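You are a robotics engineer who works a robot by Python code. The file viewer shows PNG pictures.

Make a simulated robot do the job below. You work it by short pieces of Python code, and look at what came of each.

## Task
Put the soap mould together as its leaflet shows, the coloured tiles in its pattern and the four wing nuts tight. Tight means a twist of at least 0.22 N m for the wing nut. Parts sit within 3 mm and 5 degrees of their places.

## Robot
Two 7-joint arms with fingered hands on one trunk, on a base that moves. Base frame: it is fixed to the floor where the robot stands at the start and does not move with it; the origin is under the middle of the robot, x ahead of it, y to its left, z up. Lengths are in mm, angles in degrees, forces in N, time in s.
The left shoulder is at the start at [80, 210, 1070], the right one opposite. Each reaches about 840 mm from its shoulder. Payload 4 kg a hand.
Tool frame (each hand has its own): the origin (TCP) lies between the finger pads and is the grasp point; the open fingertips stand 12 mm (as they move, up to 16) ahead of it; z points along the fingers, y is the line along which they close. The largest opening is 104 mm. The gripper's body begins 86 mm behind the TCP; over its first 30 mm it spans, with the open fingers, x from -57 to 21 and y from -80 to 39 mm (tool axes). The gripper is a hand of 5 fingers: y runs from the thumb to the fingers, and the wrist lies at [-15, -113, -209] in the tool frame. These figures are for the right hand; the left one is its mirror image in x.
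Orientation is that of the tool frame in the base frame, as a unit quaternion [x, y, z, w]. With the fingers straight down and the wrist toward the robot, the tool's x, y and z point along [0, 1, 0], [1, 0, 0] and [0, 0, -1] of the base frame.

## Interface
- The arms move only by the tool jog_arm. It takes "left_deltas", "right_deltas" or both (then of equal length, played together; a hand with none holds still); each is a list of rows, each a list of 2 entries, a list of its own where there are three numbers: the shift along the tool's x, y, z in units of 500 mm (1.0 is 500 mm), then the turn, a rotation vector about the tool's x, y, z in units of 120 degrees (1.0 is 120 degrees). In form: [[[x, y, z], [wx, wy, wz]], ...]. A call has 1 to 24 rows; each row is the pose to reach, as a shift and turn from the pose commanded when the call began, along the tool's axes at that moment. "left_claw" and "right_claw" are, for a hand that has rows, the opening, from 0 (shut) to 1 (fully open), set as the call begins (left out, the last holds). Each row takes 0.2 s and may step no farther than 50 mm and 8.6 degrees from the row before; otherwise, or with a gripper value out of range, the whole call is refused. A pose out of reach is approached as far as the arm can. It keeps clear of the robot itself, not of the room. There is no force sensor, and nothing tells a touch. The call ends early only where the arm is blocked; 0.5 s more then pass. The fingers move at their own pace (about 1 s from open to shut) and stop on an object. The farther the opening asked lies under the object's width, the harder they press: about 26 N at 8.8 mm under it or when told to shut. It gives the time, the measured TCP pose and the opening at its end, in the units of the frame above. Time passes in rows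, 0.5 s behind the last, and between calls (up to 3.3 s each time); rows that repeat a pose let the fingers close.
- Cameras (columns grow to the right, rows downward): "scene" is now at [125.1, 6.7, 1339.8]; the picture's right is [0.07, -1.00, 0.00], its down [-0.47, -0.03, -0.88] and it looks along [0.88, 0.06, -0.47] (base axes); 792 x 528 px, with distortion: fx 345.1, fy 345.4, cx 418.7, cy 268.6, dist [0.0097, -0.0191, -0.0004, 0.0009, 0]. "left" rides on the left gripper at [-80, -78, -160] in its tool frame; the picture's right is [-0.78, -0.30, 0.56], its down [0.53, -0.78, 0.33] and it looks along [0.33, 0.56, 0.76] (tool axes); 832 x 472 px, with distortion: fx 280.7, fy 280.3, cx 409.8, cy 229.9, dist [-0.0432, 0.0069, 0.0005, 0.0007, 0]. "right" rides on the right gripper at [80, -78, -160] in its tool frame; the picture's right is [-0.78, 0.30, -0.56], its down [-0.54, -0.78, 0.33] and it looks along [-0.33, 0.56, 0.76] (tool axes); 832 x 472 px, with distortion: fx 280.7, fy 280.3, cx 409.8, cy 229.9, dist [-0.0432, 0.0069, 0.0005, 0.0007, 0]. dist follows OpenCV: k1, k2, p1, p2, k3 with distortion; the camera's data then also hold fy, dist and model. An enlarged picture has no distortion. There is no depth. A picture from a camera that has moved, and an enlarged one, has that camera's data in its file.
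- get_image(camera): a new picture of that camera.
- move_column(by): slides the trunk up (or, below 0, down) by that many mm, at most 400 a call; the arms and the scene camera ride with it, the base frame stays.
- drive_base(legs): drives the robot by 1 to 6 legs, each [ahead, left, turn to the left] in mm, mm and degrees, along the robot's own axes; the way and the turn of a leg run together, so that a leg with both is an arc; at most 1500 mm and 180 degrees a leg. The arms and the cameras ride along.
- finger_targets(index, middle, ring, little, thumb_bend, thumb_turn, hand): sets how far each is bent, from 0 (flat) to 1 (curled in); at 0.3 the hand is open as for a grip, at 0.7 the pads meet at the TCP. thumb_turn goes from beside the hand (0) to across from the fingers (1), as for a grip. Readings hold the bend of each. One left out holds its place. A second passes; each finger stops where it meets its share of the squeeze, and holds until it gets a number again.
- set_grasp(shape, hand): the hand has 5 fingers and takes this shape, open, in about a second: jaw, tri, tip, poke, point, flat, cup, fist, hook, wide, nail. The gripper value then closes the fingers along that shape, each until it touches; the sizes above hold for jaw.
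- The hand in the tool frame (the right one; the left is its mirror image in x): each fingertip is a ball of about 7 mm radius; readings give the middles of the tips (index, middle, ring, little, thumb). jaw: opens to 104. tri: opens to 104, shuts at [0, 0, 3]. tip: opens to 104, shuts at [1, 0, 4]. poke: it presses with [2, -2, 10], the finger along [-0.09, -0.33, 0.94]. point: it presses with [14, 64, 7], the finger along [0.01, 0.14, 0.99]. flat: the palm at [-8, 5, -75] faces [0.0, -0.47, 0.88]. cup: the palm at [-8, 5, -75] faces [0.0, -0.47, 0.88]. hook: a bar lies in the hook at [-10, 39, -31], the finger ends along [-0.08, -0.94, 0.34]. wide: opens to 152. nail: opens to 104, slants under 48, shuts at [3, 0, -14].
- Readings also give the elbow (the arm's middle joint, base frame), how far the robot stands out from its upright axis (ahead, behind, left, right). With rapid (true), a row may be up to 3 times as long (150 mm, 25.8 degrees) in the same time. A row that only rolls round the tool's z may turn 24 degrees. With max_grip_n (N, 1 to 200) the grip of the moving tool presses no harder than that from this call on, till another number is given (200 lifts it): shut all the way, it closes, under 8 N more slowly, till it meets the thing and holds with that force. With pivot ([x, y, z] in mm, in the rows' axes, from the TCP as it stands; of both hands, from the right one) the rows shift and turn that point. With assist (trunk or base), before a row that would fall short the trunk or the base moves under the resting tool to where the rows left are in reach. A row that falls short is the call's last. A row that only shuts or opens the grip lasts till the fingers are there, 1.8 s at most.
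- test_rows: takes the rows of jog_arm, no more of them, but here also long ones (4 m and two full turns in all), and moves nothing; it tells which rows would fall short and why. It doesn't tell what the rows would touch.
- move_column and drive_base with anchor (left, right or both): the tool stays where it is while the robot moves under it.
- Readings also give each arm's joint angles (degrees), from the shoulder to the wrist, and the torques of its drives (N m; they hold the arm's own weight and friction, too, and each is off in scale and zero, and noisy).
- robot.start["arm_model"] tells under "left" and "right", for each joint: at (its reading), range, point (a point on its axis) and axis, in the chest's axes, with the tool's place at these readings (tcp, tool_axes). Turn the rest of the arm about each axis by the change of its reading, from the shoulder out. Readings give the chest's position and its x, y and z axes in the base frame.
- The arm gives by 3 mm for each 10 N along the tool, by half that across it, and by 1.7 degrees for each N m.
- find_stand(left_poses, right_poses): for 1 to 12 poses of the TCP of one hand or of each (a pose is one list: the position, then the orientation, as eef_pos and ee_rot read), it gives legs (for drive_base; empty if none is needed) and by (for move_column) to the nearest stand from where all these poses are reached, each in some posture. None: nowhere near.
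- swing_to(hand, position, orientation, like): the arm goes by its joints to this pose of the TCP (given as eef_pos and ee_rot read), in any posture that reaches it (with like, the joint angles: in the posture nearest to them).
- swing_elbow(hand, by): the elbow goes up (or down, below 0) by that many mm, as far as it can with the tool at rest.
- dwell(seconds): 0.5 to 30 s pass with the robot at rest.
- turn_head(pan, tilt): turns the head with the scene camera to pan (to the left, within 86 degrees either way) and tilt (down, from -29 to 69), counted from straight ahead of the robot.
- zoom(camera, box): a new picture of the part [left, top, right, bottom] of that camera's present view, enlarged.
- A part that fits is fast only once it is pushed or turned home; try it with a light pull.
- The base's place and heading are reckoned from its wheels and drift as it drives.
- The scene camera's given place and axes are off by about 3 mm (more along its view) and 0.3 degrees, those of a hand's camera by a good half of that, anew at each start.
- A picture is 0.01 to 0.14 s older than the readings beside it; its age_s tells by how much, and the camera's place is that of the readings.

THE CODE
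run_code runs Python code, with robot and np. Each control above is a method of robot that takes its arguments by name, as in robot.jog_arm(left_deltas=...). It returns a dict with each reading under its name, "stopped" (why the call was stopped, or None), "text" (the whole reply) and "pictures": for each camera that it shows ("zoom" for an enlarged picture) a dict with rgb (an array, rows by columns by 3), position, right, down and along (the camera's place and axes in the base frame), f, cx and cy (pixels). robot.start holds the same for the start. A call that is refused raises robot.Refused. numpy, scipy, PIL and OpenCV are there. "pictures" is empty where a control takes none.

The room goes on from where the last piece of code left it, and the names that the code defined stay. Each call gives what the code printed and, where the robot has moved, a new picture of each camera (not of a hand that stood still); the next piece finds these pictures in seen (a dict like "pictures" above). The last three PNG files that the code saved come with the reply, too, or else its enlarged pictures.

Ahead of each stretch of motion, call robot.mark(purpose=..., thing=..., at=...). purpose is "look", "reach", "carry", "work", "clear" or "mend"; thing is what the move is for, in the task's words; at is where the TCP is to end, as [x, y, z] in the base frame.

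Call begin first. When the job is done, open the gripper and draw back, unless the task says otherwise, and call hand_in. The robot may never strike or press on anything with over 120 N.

Request:
begin()

```text
The code runs in /workdir/runs/start0.
time: 0.0
left_eef_pos: [502.3, 311.0, 1119.0]
left_ee_rot: [0.708, 0.707, -0.001, -0.001]
left_grip_width: 103.6
left_shape: jaw
left_bend: [0.3, 0.3, 0.3, 0.3, 0.3, 0.97]
left_fingertips: [[-6.3, 58.2, 3.2], [10.9, 58.5, 4.0], [27.7, 60.5, 0.5], [42.5, 57.0, -18.7], [0.5, -59.0, 1.2]]
left_joint angles: [47.6, 93.9, -31.8, 84.6, 64.2, -115.4, 21.2]
left_joint torques: [0.08, 11.01, 2.07, -0.86, -0.22, 0.73, 0.13]
left_elbow: [275.4, 442.5, 1073.2]
right_eef_pos: [553.9, -191.0, 1187.4]
right_ee_rot: [0.707, 0.707, 0.0, -0.001]
right_grip_width: 103.5
right_shape: jaw
right_bend: [0.3, 0.3, 0.3, 0.3, 0.3, 0.97]
right_fingertips: [[6.4, 57.7, 2.7], [-10.9, 58.5, 4.3], [-28.3, 59.0, 0.4], [-42.6, 57.4, -19.3], [-0.7, -58.8, 1.6]]
right_joint angles: [24.7, 108.4, -36.0, 64.7, 56.3, -115.5, 27.0]
right_joint torques: [-0.33, 14.99, 3.19, 0.8, -0.46, 0.68, 0.04]
right_elbow: [337.4, -342.7, 1148.7]
trunk travel left (down, up): [-445.0, 395.0]
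robot x, y, heading: [2.3, -0.6, 0.3]
stands out: [631.0, 270.0, 513.0, 417.0]
chest position: [2.3, -0.3, 1070.6]
chest axes: [[1.0, 0.0, -0.003], [0.0, 1.0, -0.0004], [0.003, 0.0004, 1.0]]
head pan, tilt: [3.8, 27.7]
at 0 s; pictures: scene, right, left
```

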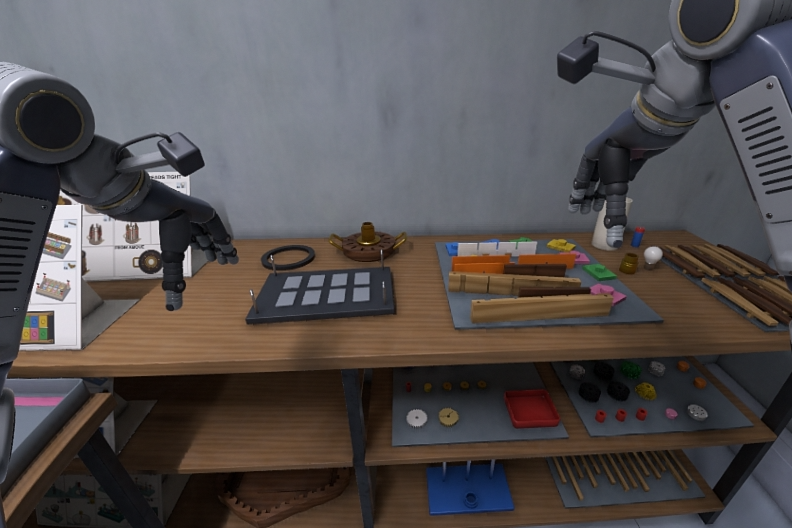

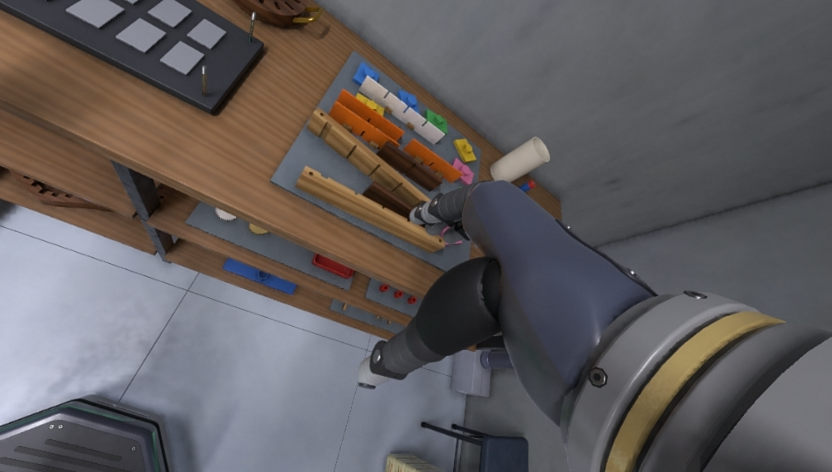

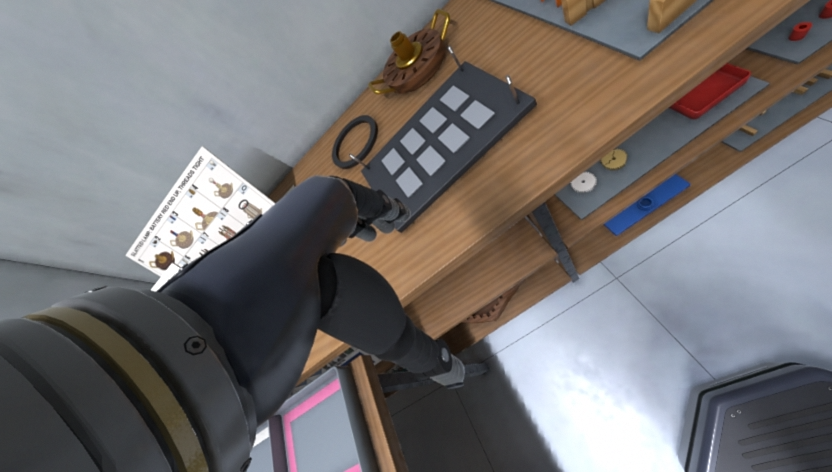

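```python
import numpy as np
from PIL import Image
print(robot.start.keys())
print({k:v for k,v in robot.start['pictures']['scene'].items() if k!='rgb'})
print(robot.start['arm_model'])
def zs(cam,box,name):
    r=robot.zoom(camera=cam,box=box)
    p=r['pictures']['zoom']
    Image.fromarray(p['rgb']).save(name)
    print({k:v for k,v in p.items() if k!='rgb'}, p['rgb'].shape)
    return p
z1=zs('scene',[0,190,210,360],'a.png')
z2=zs('scene',[420,210,680,340],'b.png')
z3=zs('scene',[230,230,410,340],'c.png')
```

```text
dict_keys(['stopped', 'text', 'time', 'left_eef_pos', 'left_ee_rot', 'left_grip_width', 'left_shape', 'left_bend', 'left_fingertips', 'left_joint angles', 'left_joint torques', 'left_elbow', 'right_eef_pos', 'right_ee_rot', 'right_grip_width', 'right_shape', 'right_bend', 'right_fingertips', 'right_joint angles', 'right_joint torques', 'right_elbow', 'trunk travel left (down, up)', 'robot x, y, heading', 'stands out', 'chest position', 'chest axes', 'head pan, tilt', 'pictures', 'arm_model'])
{'position': array([ 125.1,    6.7, 1339.8]), 'right': array([ 6.680e-02, -9.978e-01,  2.000e-04]), 'down': array([-0.4657, -0.0314, -0.8844]), 'along': array([ 0.8824,  0.0589, -0.4668]), 'f': 345.1, 'cx': 418.7, 'cy': 268.6, 'fy': 345.4, 'dist': array([ 0.0097, -0.0191, -0.0004,  0.0009,  0.    ]), 'model': 'radial', 'age_s': 0.046}
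{'left': {'at': [47.63, 93.95, -31.84, 84.56, 64.19, -115.42, 21.22], 'range': [[-107.0, 107.0], [-66.0, 124.0], [-147.0, 147.0], [2.0, 147.0], [-164.0, 164.0], [-115.0, 115.0], [-172.0, 172.0]], 'point': [[76.6, 209.5, 70.4], [76.8, 209.5, 0.4], [137.3, 275.9, 6.8], [271.5, 438.6, 4.8], [298.1, 391.7, 86.7], [381.8, 325.0, 260.4], [424.2, 325.0, 204.7]], 'axis': [[-0.003, -0.0004, 1.0], [0.7388, -0.674, 0.0019], [-0.6722, -0.737, -0.0712], [0.6536, -0.5455, -0.5246], [-0.41, 0.3274, -0.8513], [-0.2881, -0.9321, -0.2197], [-0.6056, -0.0004, 0.7957]], 'slides': [False, False, False, False, False, False, False], 'tcp': [496.3, 310.1, 51.7], 'tool_axes': [[0.0001, 1.0, 0.0006], [1.0, -0.0001, 0.0048], [0.0048, 0.0006, -1.0]]}, 'right': {'at': [24.74, 108.37, -36.04, 64.66, 56.31, -115.47, 26.97], 'range': [[-107.0, 107.0], [-66.0, 124.0], [-147.0, 147.0], [2.0, 147.0], [-164.0, 164.0], [-115.0, 115.0], [-172.0, 172.0]], 'point': [[76.6, -210.5, 70.2], [76.8, -210.5, 0.2], [154.3, -246.2, 28.8], [334.9, -342.5, 80.1], [355.9, -290.6, 160.6], [433.3, -207.1, 329.9], [475.7, -207.1, 274.2]], 'axis': [[0.003, 0.0004, -1.0], [-0.4185, -0.9082, -0.0016], [0.861, -0.3974, 0.3176], [-0.5085, -0.657, 0.5565], [0.3798, 0.4089, 0.8298], [0.3609, -0.8914, 0.2741], [0.6057, 0.0006, -0.7957]], 'slides': [False, False, False, False, False, False, False], 'tcp': [547.8, -192.0, 121.3], 'tool_axes': [[-0.0001, 1.0, 0.0006], [1.0, 0.0001, 0.0049], [0.0049, 0.0006, -1.0]]}}
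{'position': array([ 125.1,    6.7, 1339.8]), 'right': array([ 6.680e-02, -9.978e-01,  2.000e-04]), 'down': array([-0.4657, -0.0314, -0.8844]), 'along': array([ 0.8824,  0.0589, -0.4668]), 'f': 1022.3, 'cx': 1352.0, 'cy': 241.2, 'age_s': 0.046} (524, 792, 3)
{'position': array([ 125.1,    6.7, 1339.8]), 'right': array([ 6.680e-02, -9.978e-01,  2.000e-04]), 'down': array([-0.4657, -0.0314, -0.8844]), 'along': array([ 0.8824,  0.0589, -0.4668]), 'f': 1052.3, 'cx': -4.2, 'cy': 242.1, 'age_s': 0.046} (524, 792, 3)
{'position': array([ 125.1,    6.7, 1339.8]), 'right': array([ 6.680e-02, -9.978e-01,  2.000e-04]), 'down': array([-0.4657, -0.0314, -0.8844]), 'along': array([ 0.8824,  0.0589, -0.4668]), 'f': 1517.5, 'cx': 830.2, 'cy': 189.5, 'age_s': 0.046} (524, 792, 3)
at 0 s; pictures: a.png, b.png, c.png
```

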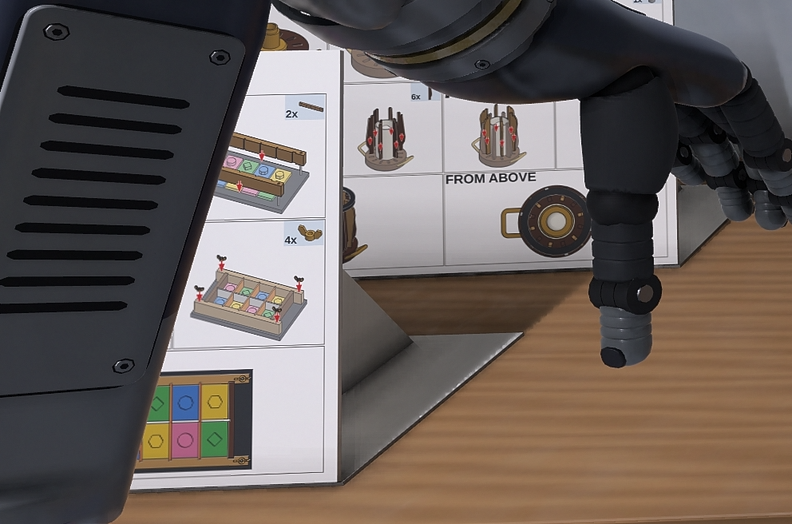

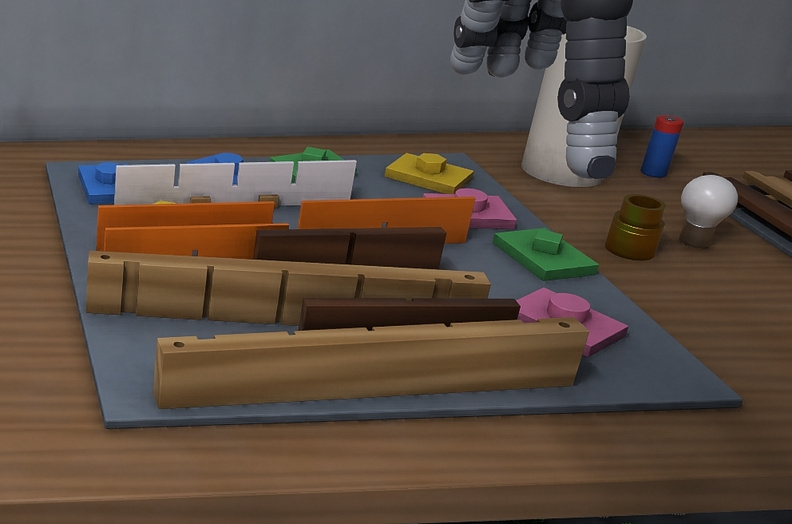

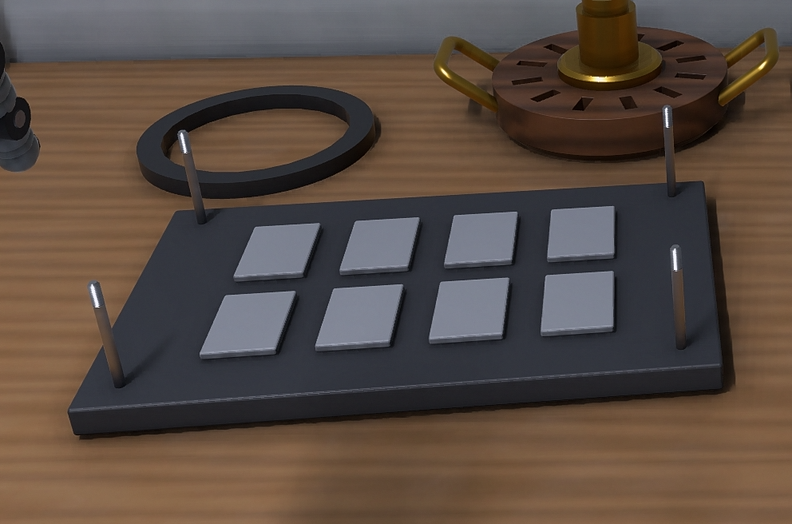

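```python
z4=zs('right',[260,40,500,270],'a.png')
z5=zs('left',[330,30,560,240],'b.png')
z6=zs('right',[340,50,490,190],'c.png')
```

```text
{'position': array([ 478.6, -111. , 1348.7]), 'right': array([ 0.2971, -0.776 ,  0.5563]), 'down': array([-0.7777, -0.5347, -0.3306]), 'along': array([ 0.554 , -0.3344, -0.7623]), 'f': 560.8, 'cx': 478.5, 'cy': 392.4, 'age_s': 0.019} (474, 832, 3)
{'position': array([ 427.8,  231.2, 1278.4]), 'right': array([-0.2954, -0.7763, -0.5569]), 'down': array([-0.7771,  0.5343, -0.3325]), 'along': array([ 0.5557,  0.3345, -0.7611]), 'f': 612.7, 'cx': 336.3, 'cy': 451.3, 'age_s': 0.041} (474, 832, 3)
{'position': array([ 478.6, -111. , 1348.7]), 'right': array([ 0.2971, -0.776 ,  0.5563]), 'down': array([-0.7777, -0.5347, -0.3306]), 'along': array([ 0.554 , -0.3344, -0.7623]), 'f': 922.8, 'cx': 398.9, 'cy': 605.0, 'age_s': 0.019} (474, 832, 3)
at 0 s; pictures: a.png, b.png, c.png
```

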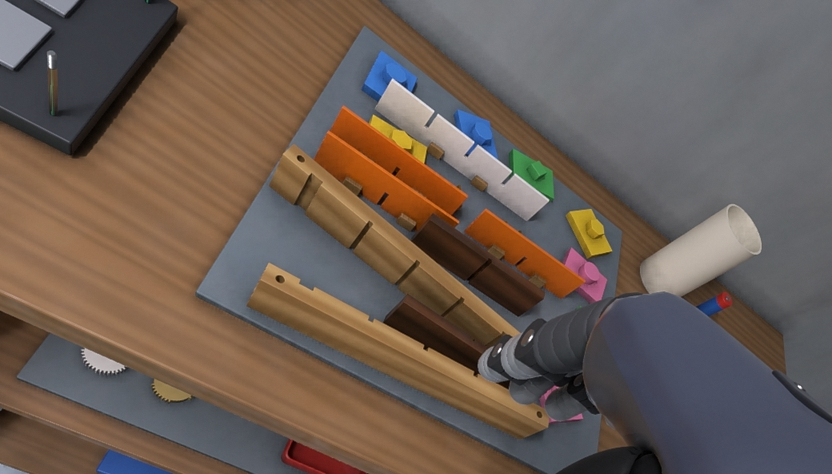

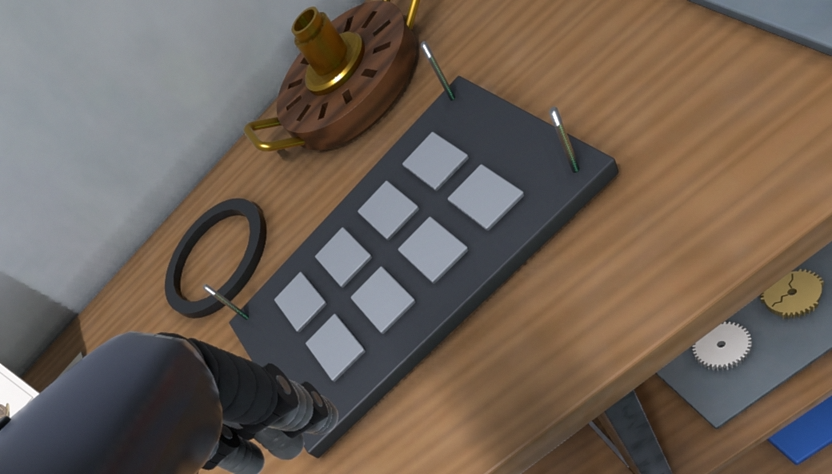

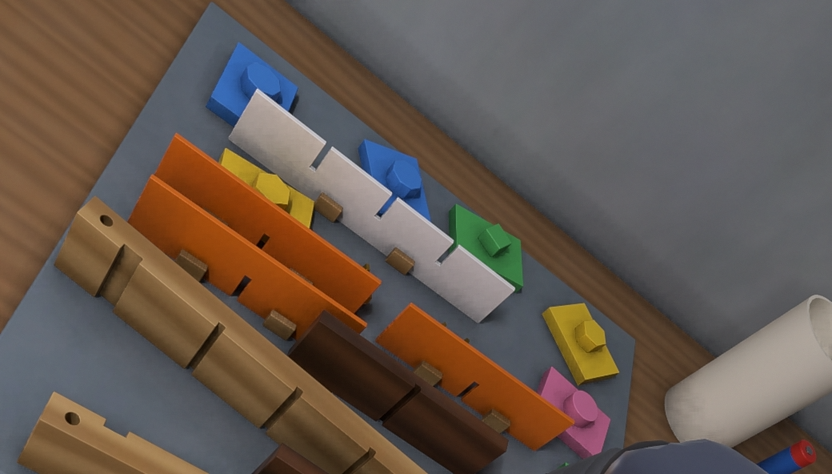

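```python
import cv2
from scipy.spatial.transform import Rotation as Rot
from scipy.optimize import least_squares
np.set_printoptions(precision=1,suppress=True,linewidth=150)
def ray(p,u,v):
    fx=p['f']; fy=p.get('fy',fx)
    if 'dist' in p and p['dist'] is not None:
        K=np.array([[fx,0,p['cx']],[0,fy,p['cy']],[0,0,1]])
        xy=cv2.undistortPoints(np.array([[[u,v]]],float),K,np.array(p['dist'],float))[0,0]
    else:
        xy=[(u-p['cx'])/fx,(v-p['cy'])/fy]
    d=np.array(p['along'])+xy[0]*np.array(p['right'])+xy[1]*np.array(p['down'])
    return np.array(p['position'],float),d/np.linalg.norm(d)
def onz(p,u,v,z):
    o,d=ray(p,u,v); return o+d*(z-o[2])/d[2]
def proj(p,X):
    X=np.atleast_2d(np.array(X,float))-np.array(p['position'])
    x=X@np.array(p['right']); y=X@np.array(p['down']); z=X@np.array(p['along'])
    x=x/z;y=y/z
    if 'dist' in p and p['dist'] is not None:
        k1,k2,p1,p2,k3=p['dist']; r2=x*x+y*y; k=1+k1*r2+k2*r2*r2+k3*r2**3
        x,y=x*k+2*p1*x*y+p2*(r2+2*x*x), y*k+p1*(r2+2*y*y)+2*p2*x*y
    return np.stack([x*p['f']+p['cx'],y*p.get('fy',p['f'])+p['cy']],1)
def tri(*obs):
    A=np.zeros((3,3));b=np.zeros(3);R=[]
    for p,u,v in obs:
        o,d=ray(p,u,v); M=np.eye(3)-np.outer(d,d); A+=M;b+=M@o;R.append((o,M))
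    X=np.linalg.solve(A,b)
    return X,[round(float(np.linalg.norm(M@(X-o))),1) for o,M in R]
for n,a,b in [('FR rod base',(681,348),(576,170)),('BR rod base',(672,195),(452,99)),('BL rod base',(201,222),(246,317)),('FR rod top',(676,246),(555,109)),('BR top',(667,106),(425,43)),('BL top',(183,131),(207,287)),('FR corner top',(722,366),(616,160)),('BR corner',(704,181),(459,76)),('BL corner',(177,211),(230,322))]:
    print(n,tri((z3,*a),(z5,*b)))
for n,a,b in [('mat FL',(105,424),(197,292)),('mat BL',(46,163),(366,27)),('rail1 hole L',(179,344),(280,279)),('rail1 hole R',(564,324),(541,414)),('rail2 hole L',(105,257),(301,158)),('yellow',(430,157),(595,228))]:
    print(n,tri((z2,*a),(z4,*b)))
```

```text
FR rod base (array([804.6, 131. , 883.7]), [3.2, 3.2])
BR rod base (array([973.7, 163.4, 886.1]), [2.7, 2.7])
BL rod base (array([925.9, 449.9, 882.4]), [4.2, 4.2])
FR rod top (array([800.4, 130.5, 949.2]), [2.6, 2.6])
BR top (array([964.9, 162.2, 952.5]), [2.5, 2.5])
BL top (array([909.6, 440.8, 952.6]), [2.9, 2.9])
FR corner top (array([788.9, 107. , 883.4]), [2.7, 2.7])
BR corner (array([993.8, 145.8, 886.2]), [2.6, 2.6])
BL corner (array([935.2, 469.4, 884.1]), [3.8, 3.8])
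mat FL (array([750.4, -33.9, 859.7]), [2.1, 2.1])
mat BL (array([1232.9,   19.9,  855.5]), [4.1, 4.1])
rail1 hole L (array([772.5, -85.4, 917.5]), [2.3, 2.3])
rail1 hole R (array([ 810.4, -370.8,  924.2]), [2.7, 2.7])
rail2 hole L (array([906.7, -35.5, 914. ]), [2.5, 2.5])
yellow (array([1145.8, -374.8,  914.1]), [4.0, 4.0])
at 0 s; pictures: none, as the robot has not moved
```

```python
S=robot.start['pictures']
for uv in [(20,368),(200,364),(400,356),(600,346),(780,338),(200,238),(690,231),(82,349),(190,275)]:
    print(uv,onz(S['scene'],*uv,858))
for uv in [(110,395),(85,380),(5,495)]:
    print('cart',uv,onz(S['scene'],*uv,750),onz(S['scene'],*uv,650))
for z in (100,200,300):
    print(z,[onz(S['right'],*uv,z) for uv in [(0,428),(85,398),(158,422),(168,470)]],[onz(S['left'],*uv,z) for uv in [(685,470),(695,390),(785,362),(830,372)]])
print(tri((S['scene'],370,465),(S['left'],576,281)))
q=[0.7071,0.7071,0,0]
print(robot.find_stand(right_poses=[[1200,-100,890]+q,[1150,-375,890]+q,[800,-230,900]+q,[880,300,920]+q,[900,440,960]+q]))
```

```text
(20, 368) [563.1 825.5 858. ]
(200, 364) [606.6 469.6 858. ]
(400, 356) [656.  80. 858.]
(600, 346) [ 714.6 -334.8  858. ]
(780, 338) [ 764.1 -741.4  858. ]
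(200, 238) [1217.4  867.6  858. ]
(690, 231) [1406.3 -931.3  858. ]
(82, 349) [628.7 746.8 858. ]
(190, 275) [951.6 724.6 858. ]
cart (110, 395) [607.5 712.  750. ] [689.3 831.6 650. ]
cart (85, 380) [643.1 807.9 750. ] [730.9 943.7 650. ]
cart (5, 495) [377.  723.4 750. ] [419.8 844.9 650. ]
100 [array([146.5, 206.2, 100. ]), array([247.9, 100.3, 100. ]), array([ 244.9, -100.4,  100. ]), array([ 144.7, -199.3,  100. ])] [array([101.6, 241.3, 100. ]), array([257.8, 100.3, 100. ]), array([ 254.6, -112.3,  100. ]), array([ 211.4, -166.1,  100. ])]
200 [array([173.1, 180.8, 200. ]), array([266.3,  83.4, 200. ]), array([ 263.7, -101.2,  200. ]), array([ 171.4, -192.2,  200. ])] [array([129.3, 240.5, 200. ]), array([272.2, 111.4, 200. ]), array([269.3, -83.1, 200. ]), array([ 229.8, -132.4,  200. ])]
300 [array([199.7, 155.4, 300. ]), array([284.8,  66.5, 300. ]), array([ 282.4, -102.1,  300. ]), array([ 198.2, -185.1,  300. ])] [array([157. , 239.6, 300. ]), array([286.7, 122.5, 300. ]), array([284., -54., 300.]), array([248.2, -98.6, 300. ])]
(array([586.9, 180.3, 574.6]), [34.6, 34.6])
{'stopped': None, 'text': 'legs: [[375.0, 0.0, 0.0], [0.0, 0.0, 60.0]]\nby: 0.0', 'legs': [[375.0, 0.0, 0.0], [0.0, 0.0, 60.0]], 'by': 0.0, 'pictures': {}}
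at 0 s; pictures: scene
```

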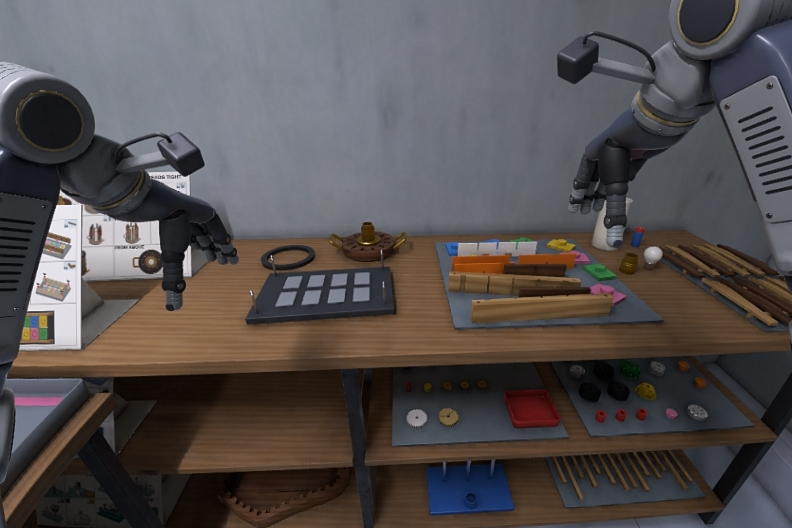

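```python
robot.mark(purpose='look',thing='leaflet',at=[502,311,1119])
r=robot.move_column(by=300,anchor='both'); print(r['text'])
r=robot.turn_head(pan=52,tilt=32); print(r['text'])
```

```text
time: 5.0
left_eef_pos: [502.9, 310.6, 1117.1]
left_ee_rot: [0.708, 0.707, -0.001, -0.001]
left_grip_width: 103.6
left_shape: jaw
left_bend: [0.3, 0.3, 0.3, 0.3, 0.3, 0.97]
left_fingertips: [[-6.3, 58.2, 3.2], [10.9, 58.5, 4.0], [27.7, 60.5, 0.5], [42.5, 57.0, -18.7], [0.5, -59.0, 1.2]]
left_joint angles: [63.8, 45.4, -58.3, 105.7, 37.6, -87.3, 12.4]
left_joint torques: [0.0, 8.61, 2.39, 2.86, -0.01, 0.67, 0.19]
left_elbow: [156.0, 405.6, 1150.3]
right_eef_pos: [553.7, -191.0, 1186.9]
right_ee_rot: [0.707, 0.707, 0.0, -0.001]
right_grip_width: 103.5
right_shape: jaw
right_bend: [0.3, 0.3, 0.3, 0.3, 0.3, 0.97]
right_fingertips: [[6.4, 57.7, 2.7], [-10.9, 58.5, 4.3], [-28.3, 59.0, 0.4], [-42.6, 57.4, -19.3], [-0.7, -58.8, 1.6]]
right_joint angles: [38.6, 62.5, -55.9, 99.0, 38.2, -95.1, 34.6]
right_joint torques: [-0.21, 13.93, 4.5, 3.01, -0.52, 0.56, 0.05]
right_elbow: [273.2, -385.8, 1220.9]
trunk travel left (down, up): [-745.0, 95.0]
robot x, y, heading: [2.3, -0.6, 0.3]
stands out: [631.0, 270.0, 473.0, 461.0]
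chest position: [2.7, 1.2, 1369.7]
chest axes: [[1.0, 0.0, -0.0025], [0.0, 1.0, -0.0003], [0.0025, 0.0003, 1.0]]
head pan, tilt: [3.8, 27.7]
time: 6.5
left_eef_pos: [503.0, 311.2, 1118.2]
left_ee_rot: [0.708, 0.707, -0.001, -0.001]
left_grip_width: 103.6
left_shape: jaw
left_bend: [0.3, 0.3, 0.3, 0.3, 0.3, 0.97]
left_fingertips: [[-6.3, 58.2, 3.2], [10.9, 58.5, 4.0], [27.7, 60.5, 0.5], [42.5, 57.0, -18.7], [0.5, -59.0, 1.2]]
left_joint angles: [63.7, 45.5, -58.2, 105.7, 37.6, -87.4, 12.5]
left_joint torques: [0.11, 7.96, 2.05, 2.9, -0.11, 0.76, 0.13]
left_elbow: [156.0, 405.6, 1150.3]
right_eef_pos: [553.8, -191.0, 1187.6]
right_ee_rot: [0.707, 0.707, 0.0, -0.001]
right_grip_width: 103.5
right_shape: jaw
right_bend: [0.3, 0.3, 0.3, 0.3, 0.3, 0.97]
right_fingertips: [[6.4, 57.7, 2.7], [-10.9, 58.5, 4.3], [-28.3, 59.0, 0.4], [-42.6, 57.4, -19.3], [-0.7, -58.8, 1.6]]
right_joint angles: [38.5, 62.6, -55.8, 99.0, 38.3, -95.1, 34.6]
right_joint torques: [-0.25, 13.32, 4.24, 2.97, -0.6, 0.61, 0.05]
right_elbow: [273.4, -388.5, 1224.4]
trunk travel left (down, up): [-745.0, 95.0]
robot x, y, heading: [2.3, -0.6, 0.3]
stands out: [631.0, 270.0, 473.0, 461.0]
chest position: [2.7, 1.3, 1369.6]
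chest axes: [[1.0, 0.0, -0.0026], [0.0, 1.0, -0.0003], [0.0026, 0.0003, 1.0]]
head pan, tilt: [51.9, 32.1]
at 7 s; pictures: scene
```

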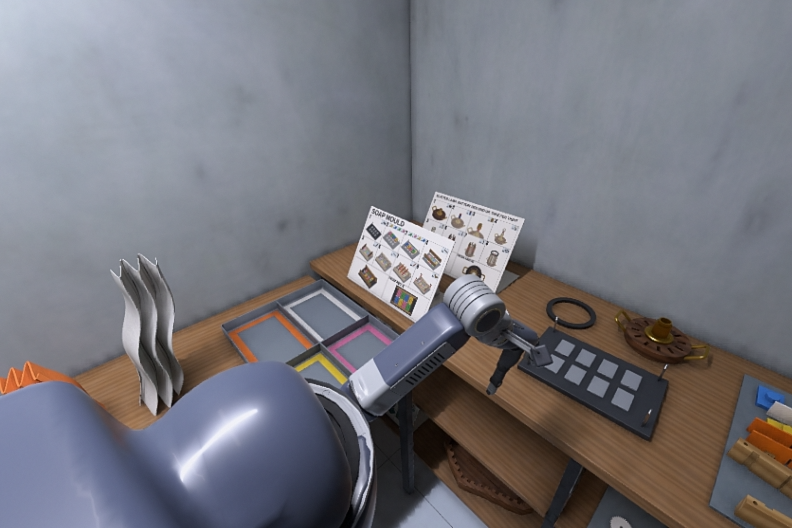

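```python
L=zs('scene',[335,200,467,328],'a.png')
L1=zs('scene',[335,200,467,288],'b.png')
L2=zs('scene',[335,240,467,328],'c.png')
```

```text
{'position': array([  89.5,   71. , 1632.7]), 'right': array([ 0.8, -0.6, -0. ]), 'down': array([-0.3, -0.4, -0.8]), 'along': array([ 0.5,  0.7, -0.5]), 'f': 1413.9, 'cx': 468.5, 'cy': 280.4, 'age_s': 0.032} (524, 792, 3)
{'position': array([  89.5,   71. , 1632.7]), 'right': array([ 0.8, -0.6, -0. ]), 'down': array([-0.3, -0.4, -0.8]), 'along': array([ 0.5,  0.7, -0.5]), 'f': 2056.8, 'cx': 501.4, 'cy': 408.0, 'age_s': 0.032} (524, 792, 3)
{'position': array([  89.5,   71. , 1632.7]), 'right': array([ 0.8, -0.6, -0. ]), 'down': array([-0.3, -0.4, -0.8]), 'along': array([ 0.5,  0.7, -0.5]), 'f': 2054.6, 'cx': 501.3, 'cy': 170.2, 'age_s': 0.032} (524, 792, 3)
at 7 s; pictures: a.png, b.png, c.png
```

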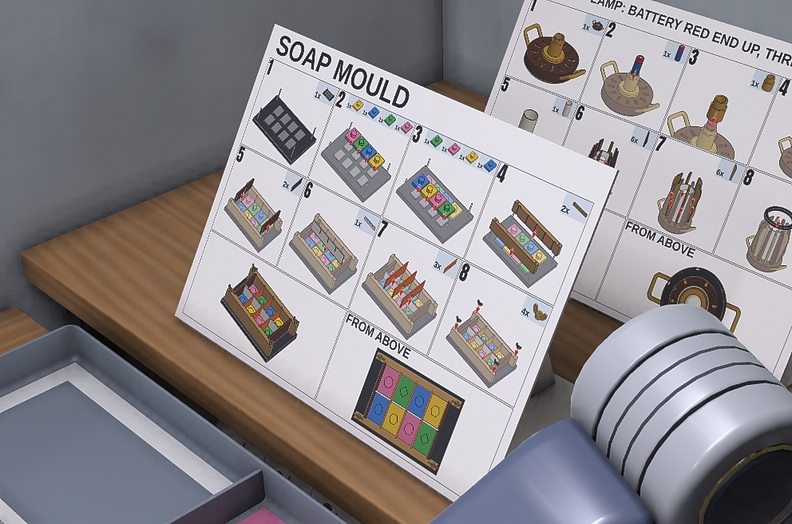

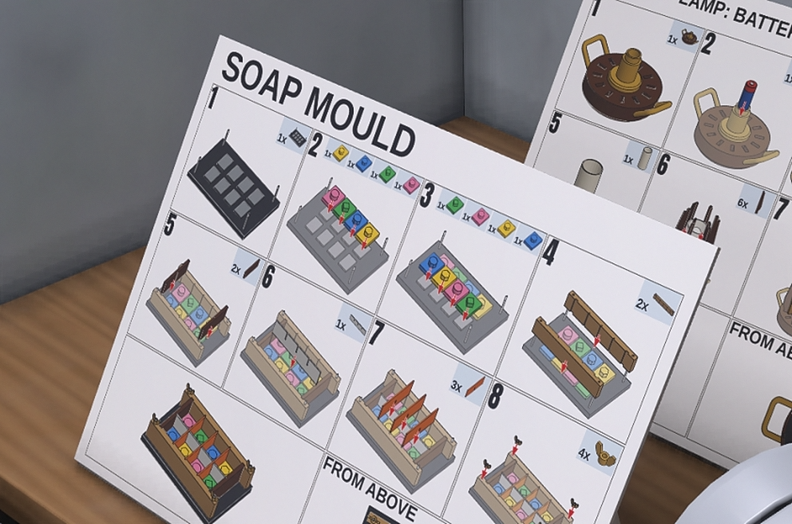

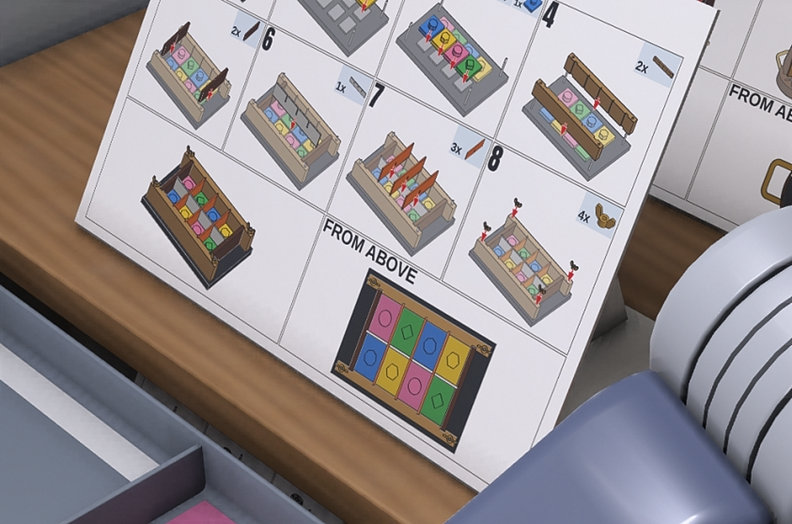

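```python
np.set_printoptions(precision=2,suppress=True,linewidth=150)
src=np.float32([[275,24],[617,166],[482,514],[176,316]])
W,H=2520,1780
Hm=cv2.getPerspectiveTransform(src,np.float32([[0,0],[W,0],[W,H],[0,H]]))
def K(p): return np.array([[p['f'],0,p['cx']],[0,p['f'],p['cy']],[0,0,1]])
a=cv2.warpPerspective(L1['rgb'],Hm@K(L)@np.linalg.inv(K(L1)),(W,H),flags=cv2.INTER_CUBIC)
b=cv2.warpPerspective(L2['rgb'],Hm@K(L)@np.linalg.inv(K(L2)),(W,H),flags=cv2.INTER_CUBIC)
c=a.copy(); c[700:]=b[700:]
Image.fromarray(c[:1250,:1300]).save('a.png');Image.fromarray(c[:1250,1220:]).save('b.png');Image.fromarray(c[1180:,300:2300]).save('c.png')
```

```text
at 7 s; pictures: a.png, b.png, c.png
```

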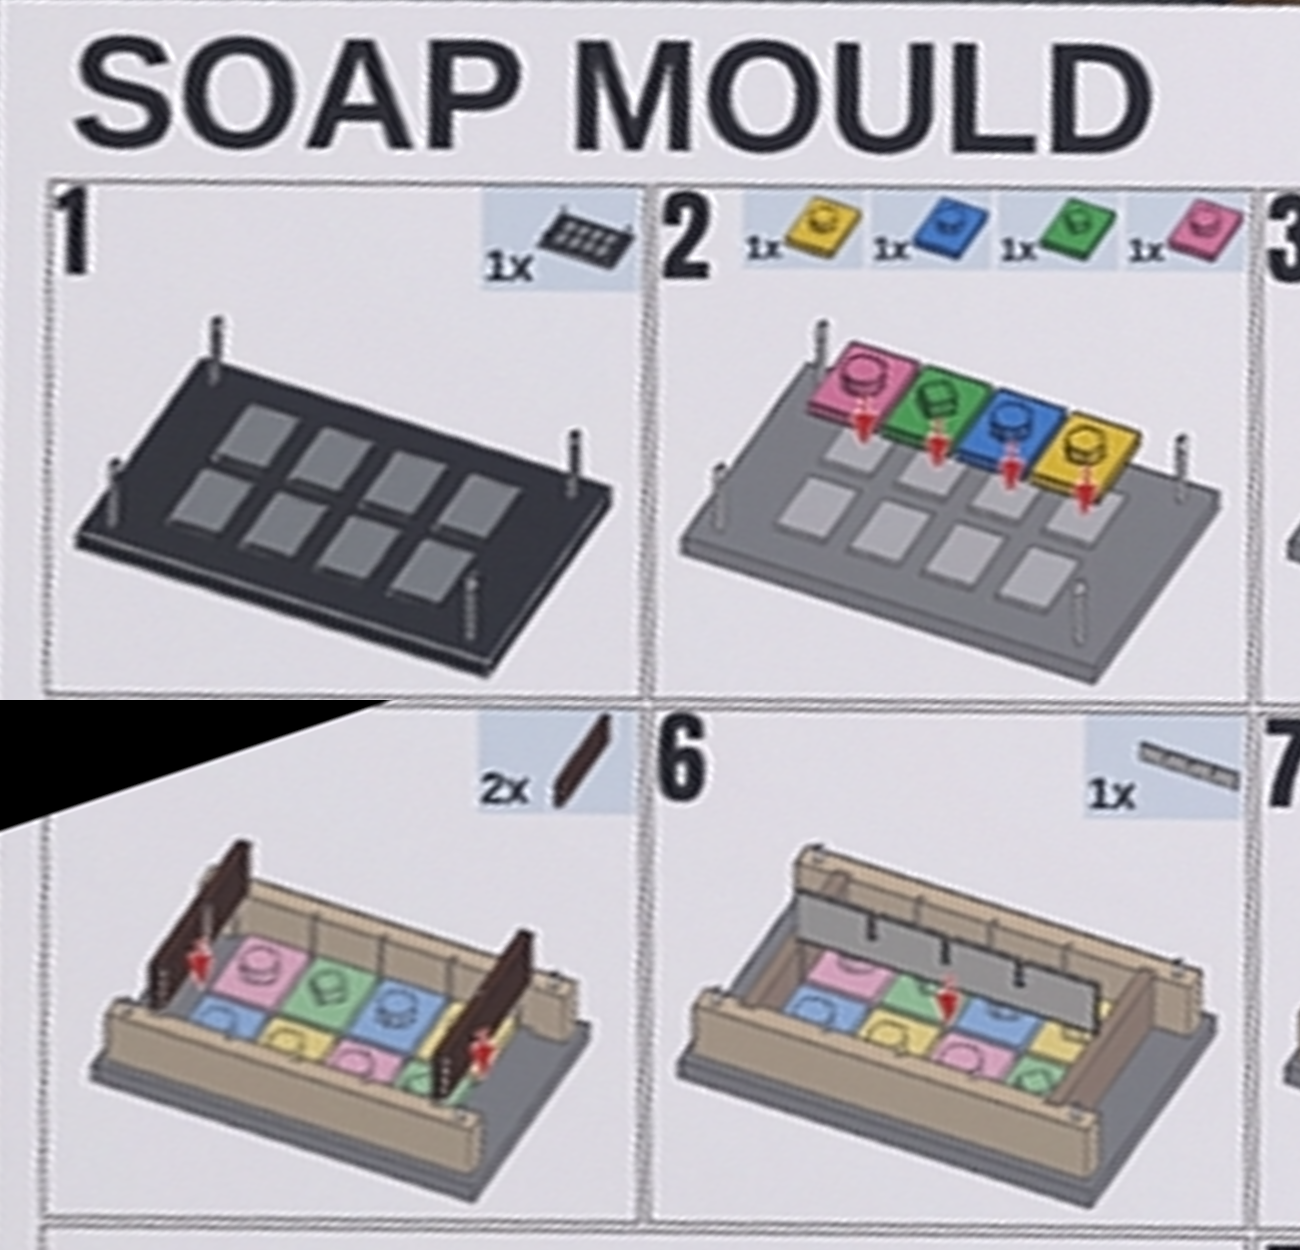

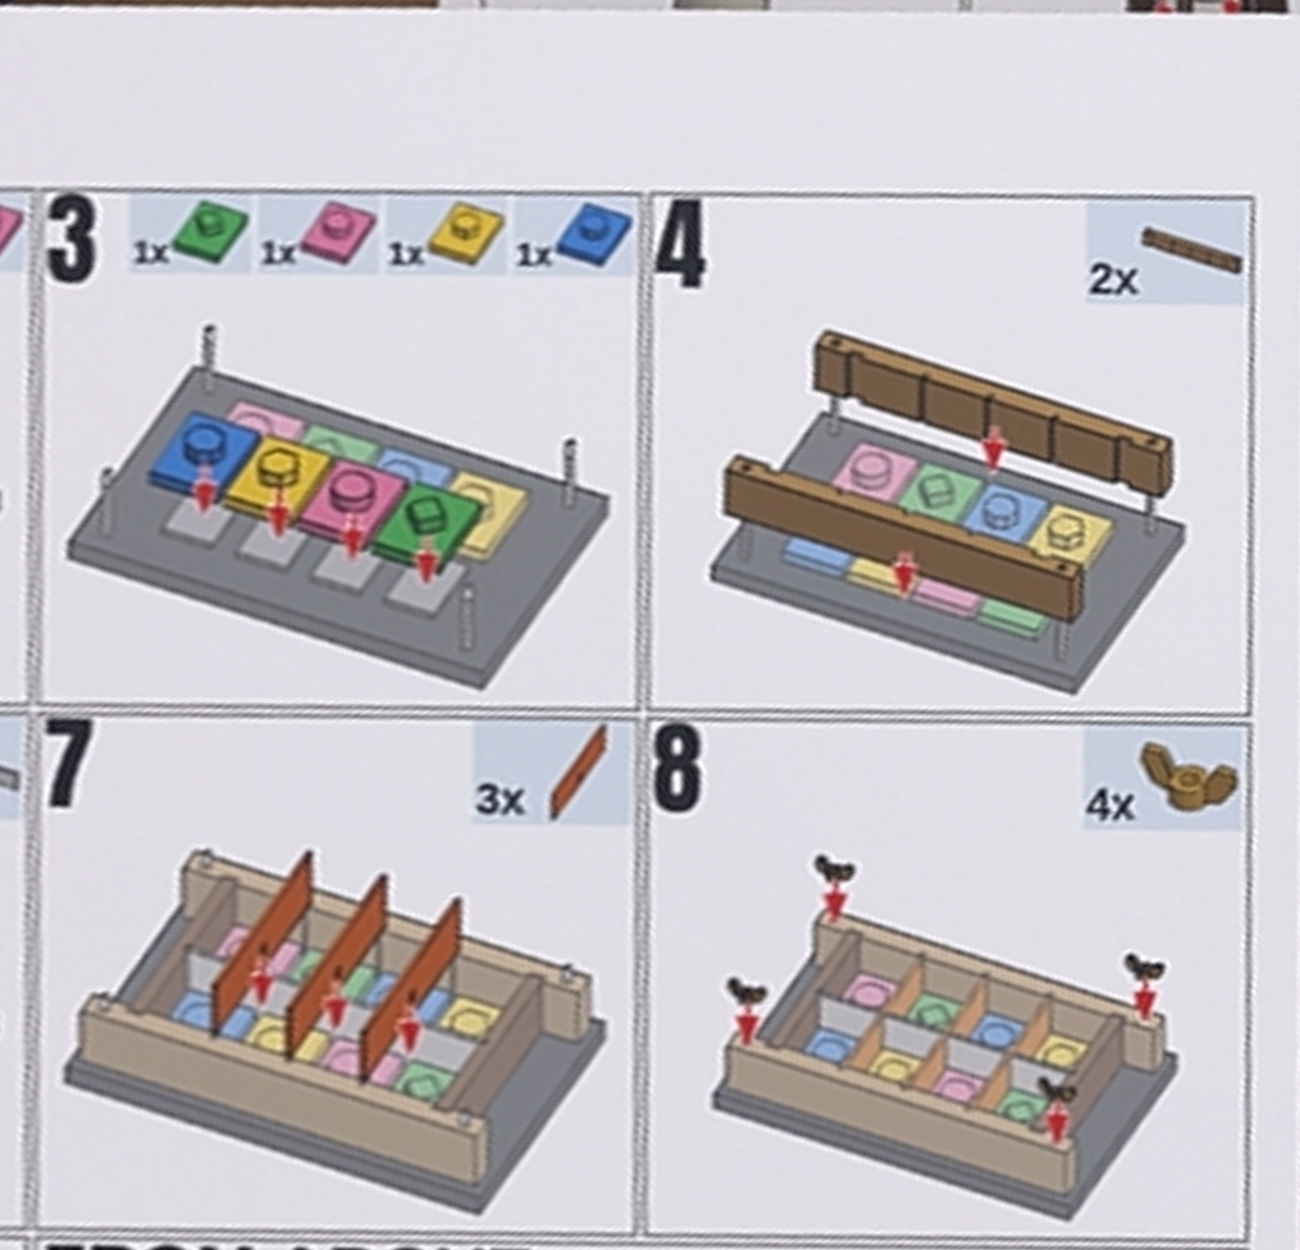

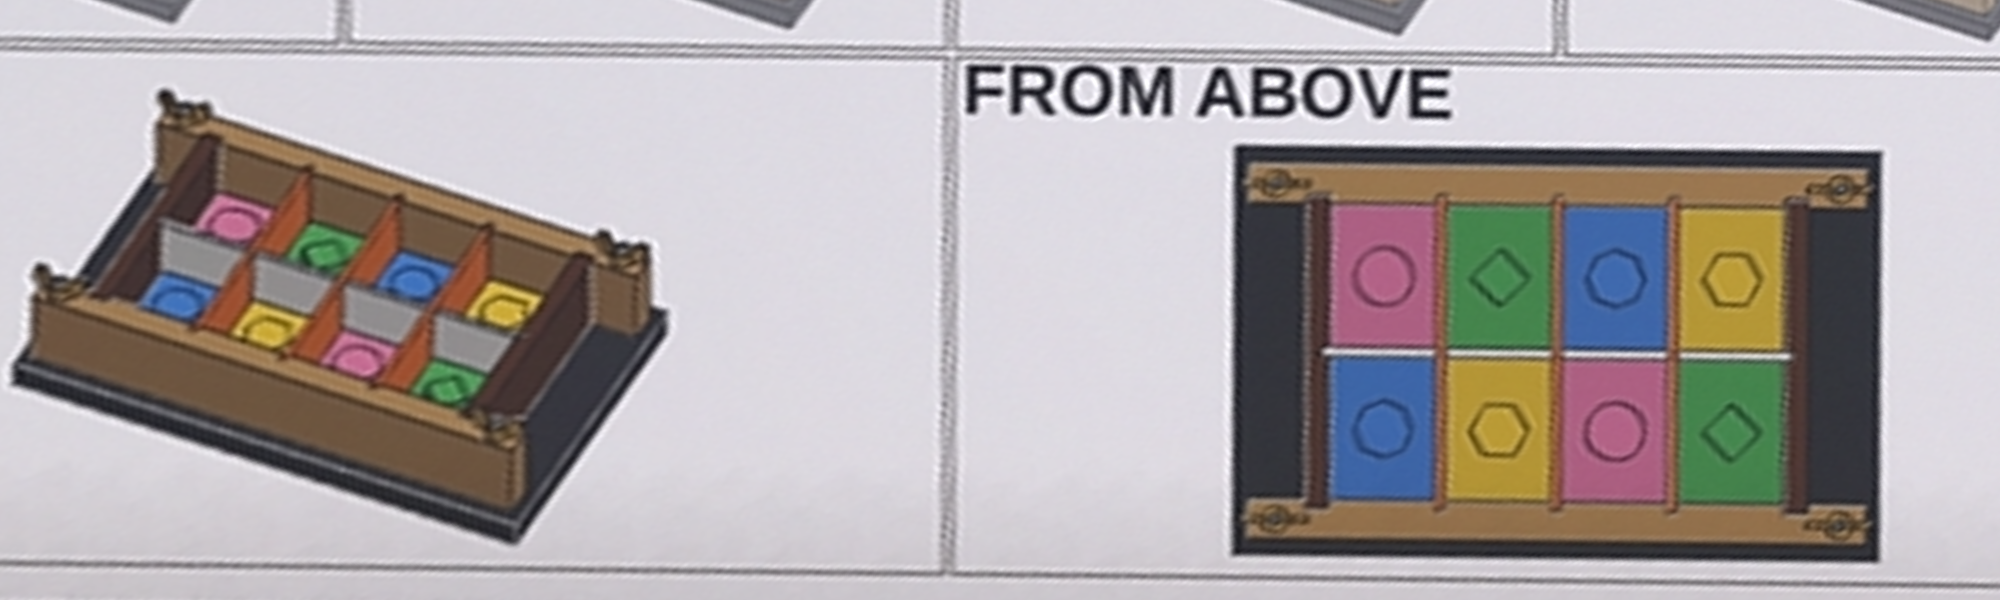

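```python
robot.mark(purpose='look',thing='mould parts',at=[554,-191,1187])
r=robot.turn_head(pan=-5,tilt=42)
s1=robot.get_image(camera='scene')['pictures']['scene']
print(proj(s1,[[750,-34,860],[1233,20,860],[1280,-400,860],[800,-500,860],[789,107,883],[935,469,884]]))
y1=zs('scene',[370,200,610,360],'a.png')
```

```text
[[408.97 317.15]
 [386.83 221.24]
 [491.05 209.51]
 [561.93 294.17]
 [358.46 304.6 ]
 [242.36 276.58]]
{'position': array([ 117.5,   -6.7, 1617.6]), 'right': array([-0.09, -1.  ,  0.  ]), 'down': array([-0.67,  0.06, -0.74]), 'along': array([ 0.74, -0.06, -0.67]), 'f': 1131.4, 'cx': 162.9, 'cy': 224.3, 'age_s': 0.019} (524, 792, 3)
at 8 s; pictures: scene, a.png
```

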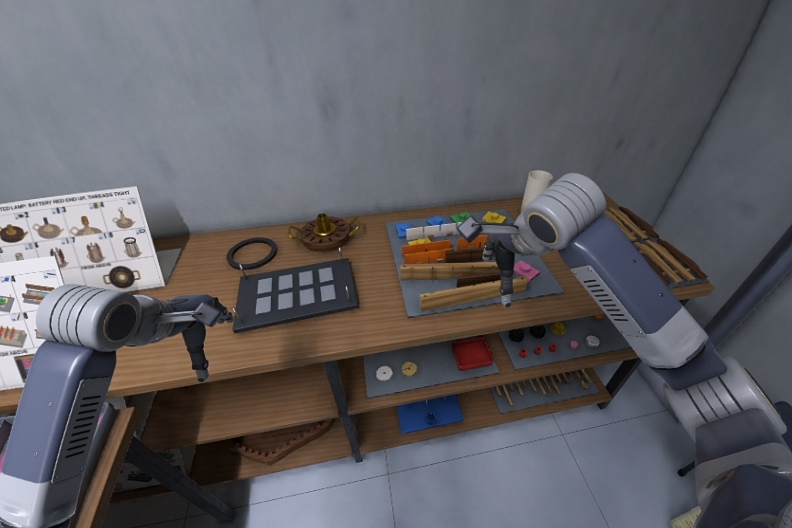

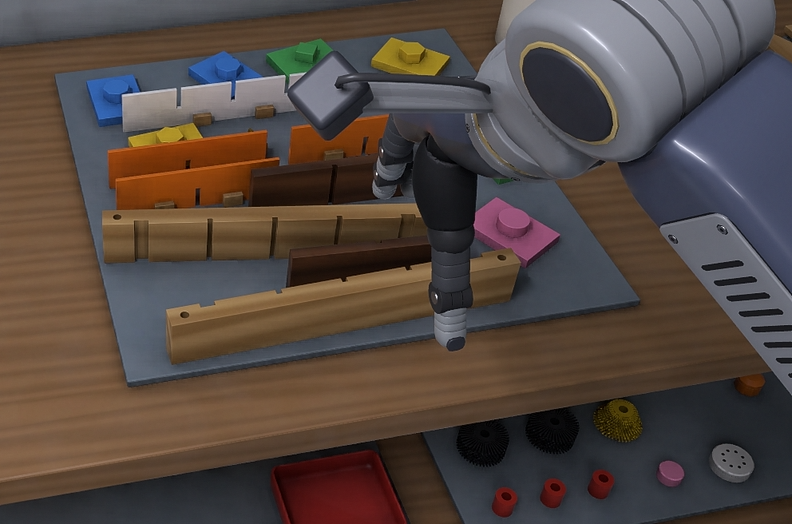

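```python
y2=zs('scene',[350,300,620,450],'a.png')
y3=zs('scene',[380,205,512,293],'b.png')
y4=zs('right',[290,90,470,260],'c.png')
```

```text
{'position': array([ 117.5,   -6.7, 1617.6]), 'right': array([-0.09, -1.  ,  0.  ]), 'down': array([-0.67,  0.06, -0.74]), 'along': array([ 0.74, -0.06, -0.67]), 'f': 1012.4, 'cx': 201.6, 'cy': -50.3, 'age_s': 0.019} (524, 792, 3)
{'position': array([ 117.5,   -6.7, 1617.6]), 'right': array([-0.09, -1.  ,  0.  ]), 'down': array([-0.67,  0.06, -0.74]), 'along': array([ 0.74, -0.06, -0.67]), 'f': 2056.8, 'cx': 233.7, 'cy': 378.6, 'age_s': 0.019} (524, 792, 3)
{'position': array([ 478.6, -111. , 1349. ]), 'right': array([ 0.3 , -0.78,  0.56]), 'down': array([-0.78, -0.53, -0.33]), 'along': array([ 0.55, -0.33, -0.76]), 'f': 767.3, 'cx': 499.7, 'cy': 390.5, 'age_s': 0.025} (474, 832, 3)
at 8 s; pictures: a.png, b.png, c.png
```

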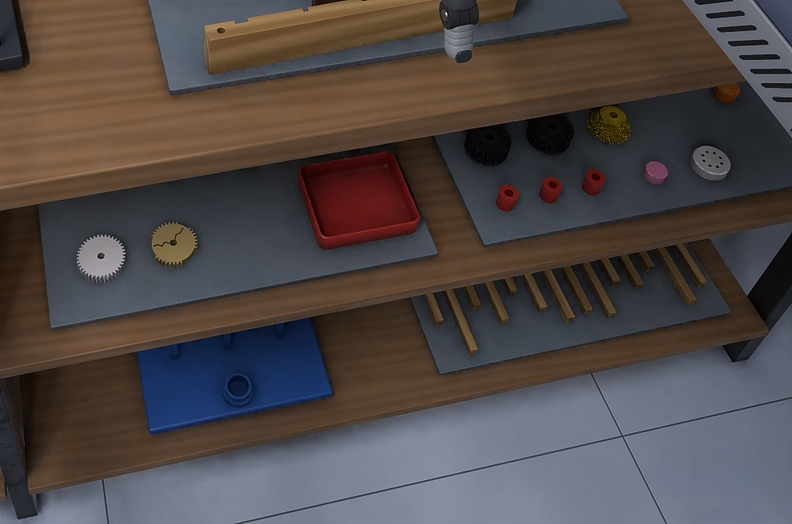

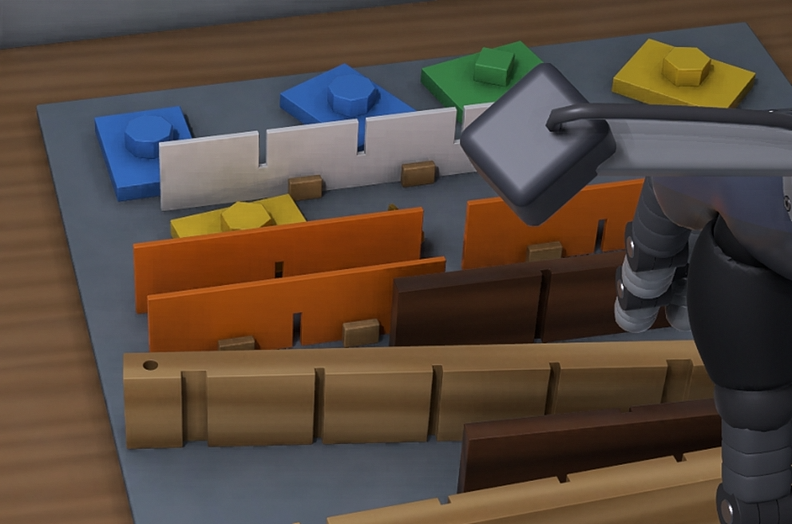

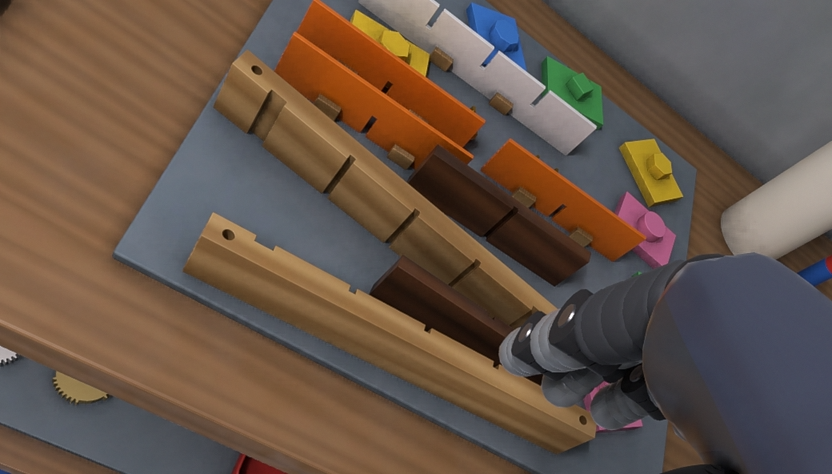

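```python
AM=robot.start['arm_model']
def fk_chest(hand,q,pts=False):
    m=AM[hand]; R=np.eye(3); t=np.zeros(3); P=[];A=[]
    for i in range(7):
        a=np.array(m['axis'][i]); a=a/np.linalg.norm(a); p=np.array(m['point'][i])
        P.append(R@p+t);A.append(R@a)
        Ri=Rot.from_rotvec(a*np.radians(q[i]-m['at'][i])).as_matrix()
        t=R@(p-Ri@p)+t; R=R@Ri
    T=np.array(m['tool_axes']).T
    out=(R@np.array(m['tcp'])+t,R@T)
    return out+(np.array(P),np.array(A)) if pts else out
def chest(r): return np.array(r['chest position']),np.array(r['chest axes']).T
for h in('left','right'):
    c,C=chest(r); p,R=fk_chest(h,r[h+'_joint angles']); print(c+C@p,r[h+'_eef_pos'])
def ik(hand,pos,R,c,C,q0,w=0.02):
    lo,hi=np.array(AM[hand]['range']).T
    pc=C.T@(np.array(pos)-c); Rc=C.T@R
    q0=np.clip(q0,lo+1,hi-1)
    def f(q):
        p,Rq=fk_chest(hand,q)
        return np.r_[p-pc,Rot.from_matrix(Rq@Rc.T).as_rotvec()*300,w*(q-q0)]
    s=least_squares(f,q0,bounds=(lo+1,hi-1),max_nfev=60)
    return s.x,np.linalg.norm(s.fun[:6])
R0=np.array([[0,1,0],[1,0,0],[0,0,-1]],float).T
def Rz(a): return Rot.from_euler('z',a,degrees=True).as_matrix()
def ori(yaw,pitch=0,roll=0):
    # yaw: heading of tool y; pitch>0: fingers lean forward (along tool y)
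    return Rz(yaw)@Rot.from_euler('y',-pitch,degrees=True).as_matrix()@Rot.from_euler('x',roll,degrees=True).as_matrix()@R0
for n,a,b in [('blue1',(150,130),(104,91)),('blue2',(352,91),(220,74)),('yellow2',(686,60),(430,157)),('mat BL',(37,104),(46,163)),('hole',(151,365),(105,257)),('white TL',(160,142),(116,166))]:
    if n in('blue1','blue2'): continue
    print(n,tri((y3,*a),(z2,*b)))
for n,uv in [('blue1',(150,130)),('blue2',(352,91)),('green',(494,58)),('yellow2',(686,60)),('yellow1',(246,215))]:
    print(n,onz(y3,*uv,884))
print(onz(y1,514,217,884),onz(z2,548,236,884),onz(z2,472,193,884))
print([onz(y1,*uv,860) for uv in [(128,383),(639,302),(55,74),(445,29)]])
```

```text
[ 500.11  312.24 1119.88] [503.0, 311.2, 1118.3]
[ 551.19 -190.54 1189.61] [553.7, -191.0, 1187.6]
yellow2 (array([1181.85, -384.06,  899.06]), [0.1, 0.1])
mat BL (array([1219.19,   23.62,  864.08]), [0.7, 0.7])
hole (array([901.47, -32.65, 918.28]), [0.3, 0.3])
white TL (array([1100.68,  -48.89,  914.37]), [0.2, 0.2])
blue1 [1156.26  -45.17  884.  ]
blue2 [1187.57 -174.09  884.  ]
green [1216.89 -269.77  884.  ]
yellow2 [1204.1  -392.11  884.  ]
yellow1 [1066.34  -96.15  884.  ]
[ 906.69 -418.29  884.  ] [1033.75 -452.01  884.  ] [1126.13 -412.38  884.  ]
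[array([750.7 , -31.46, 860.  ]), array([ 806.95, -510.02,  860.  ]), array([1223.65,   24.14,  860.  ]), array([1279.84, -456.71,  860.  ])]
at 8 s; pictures: none, as the robot has not moved
```

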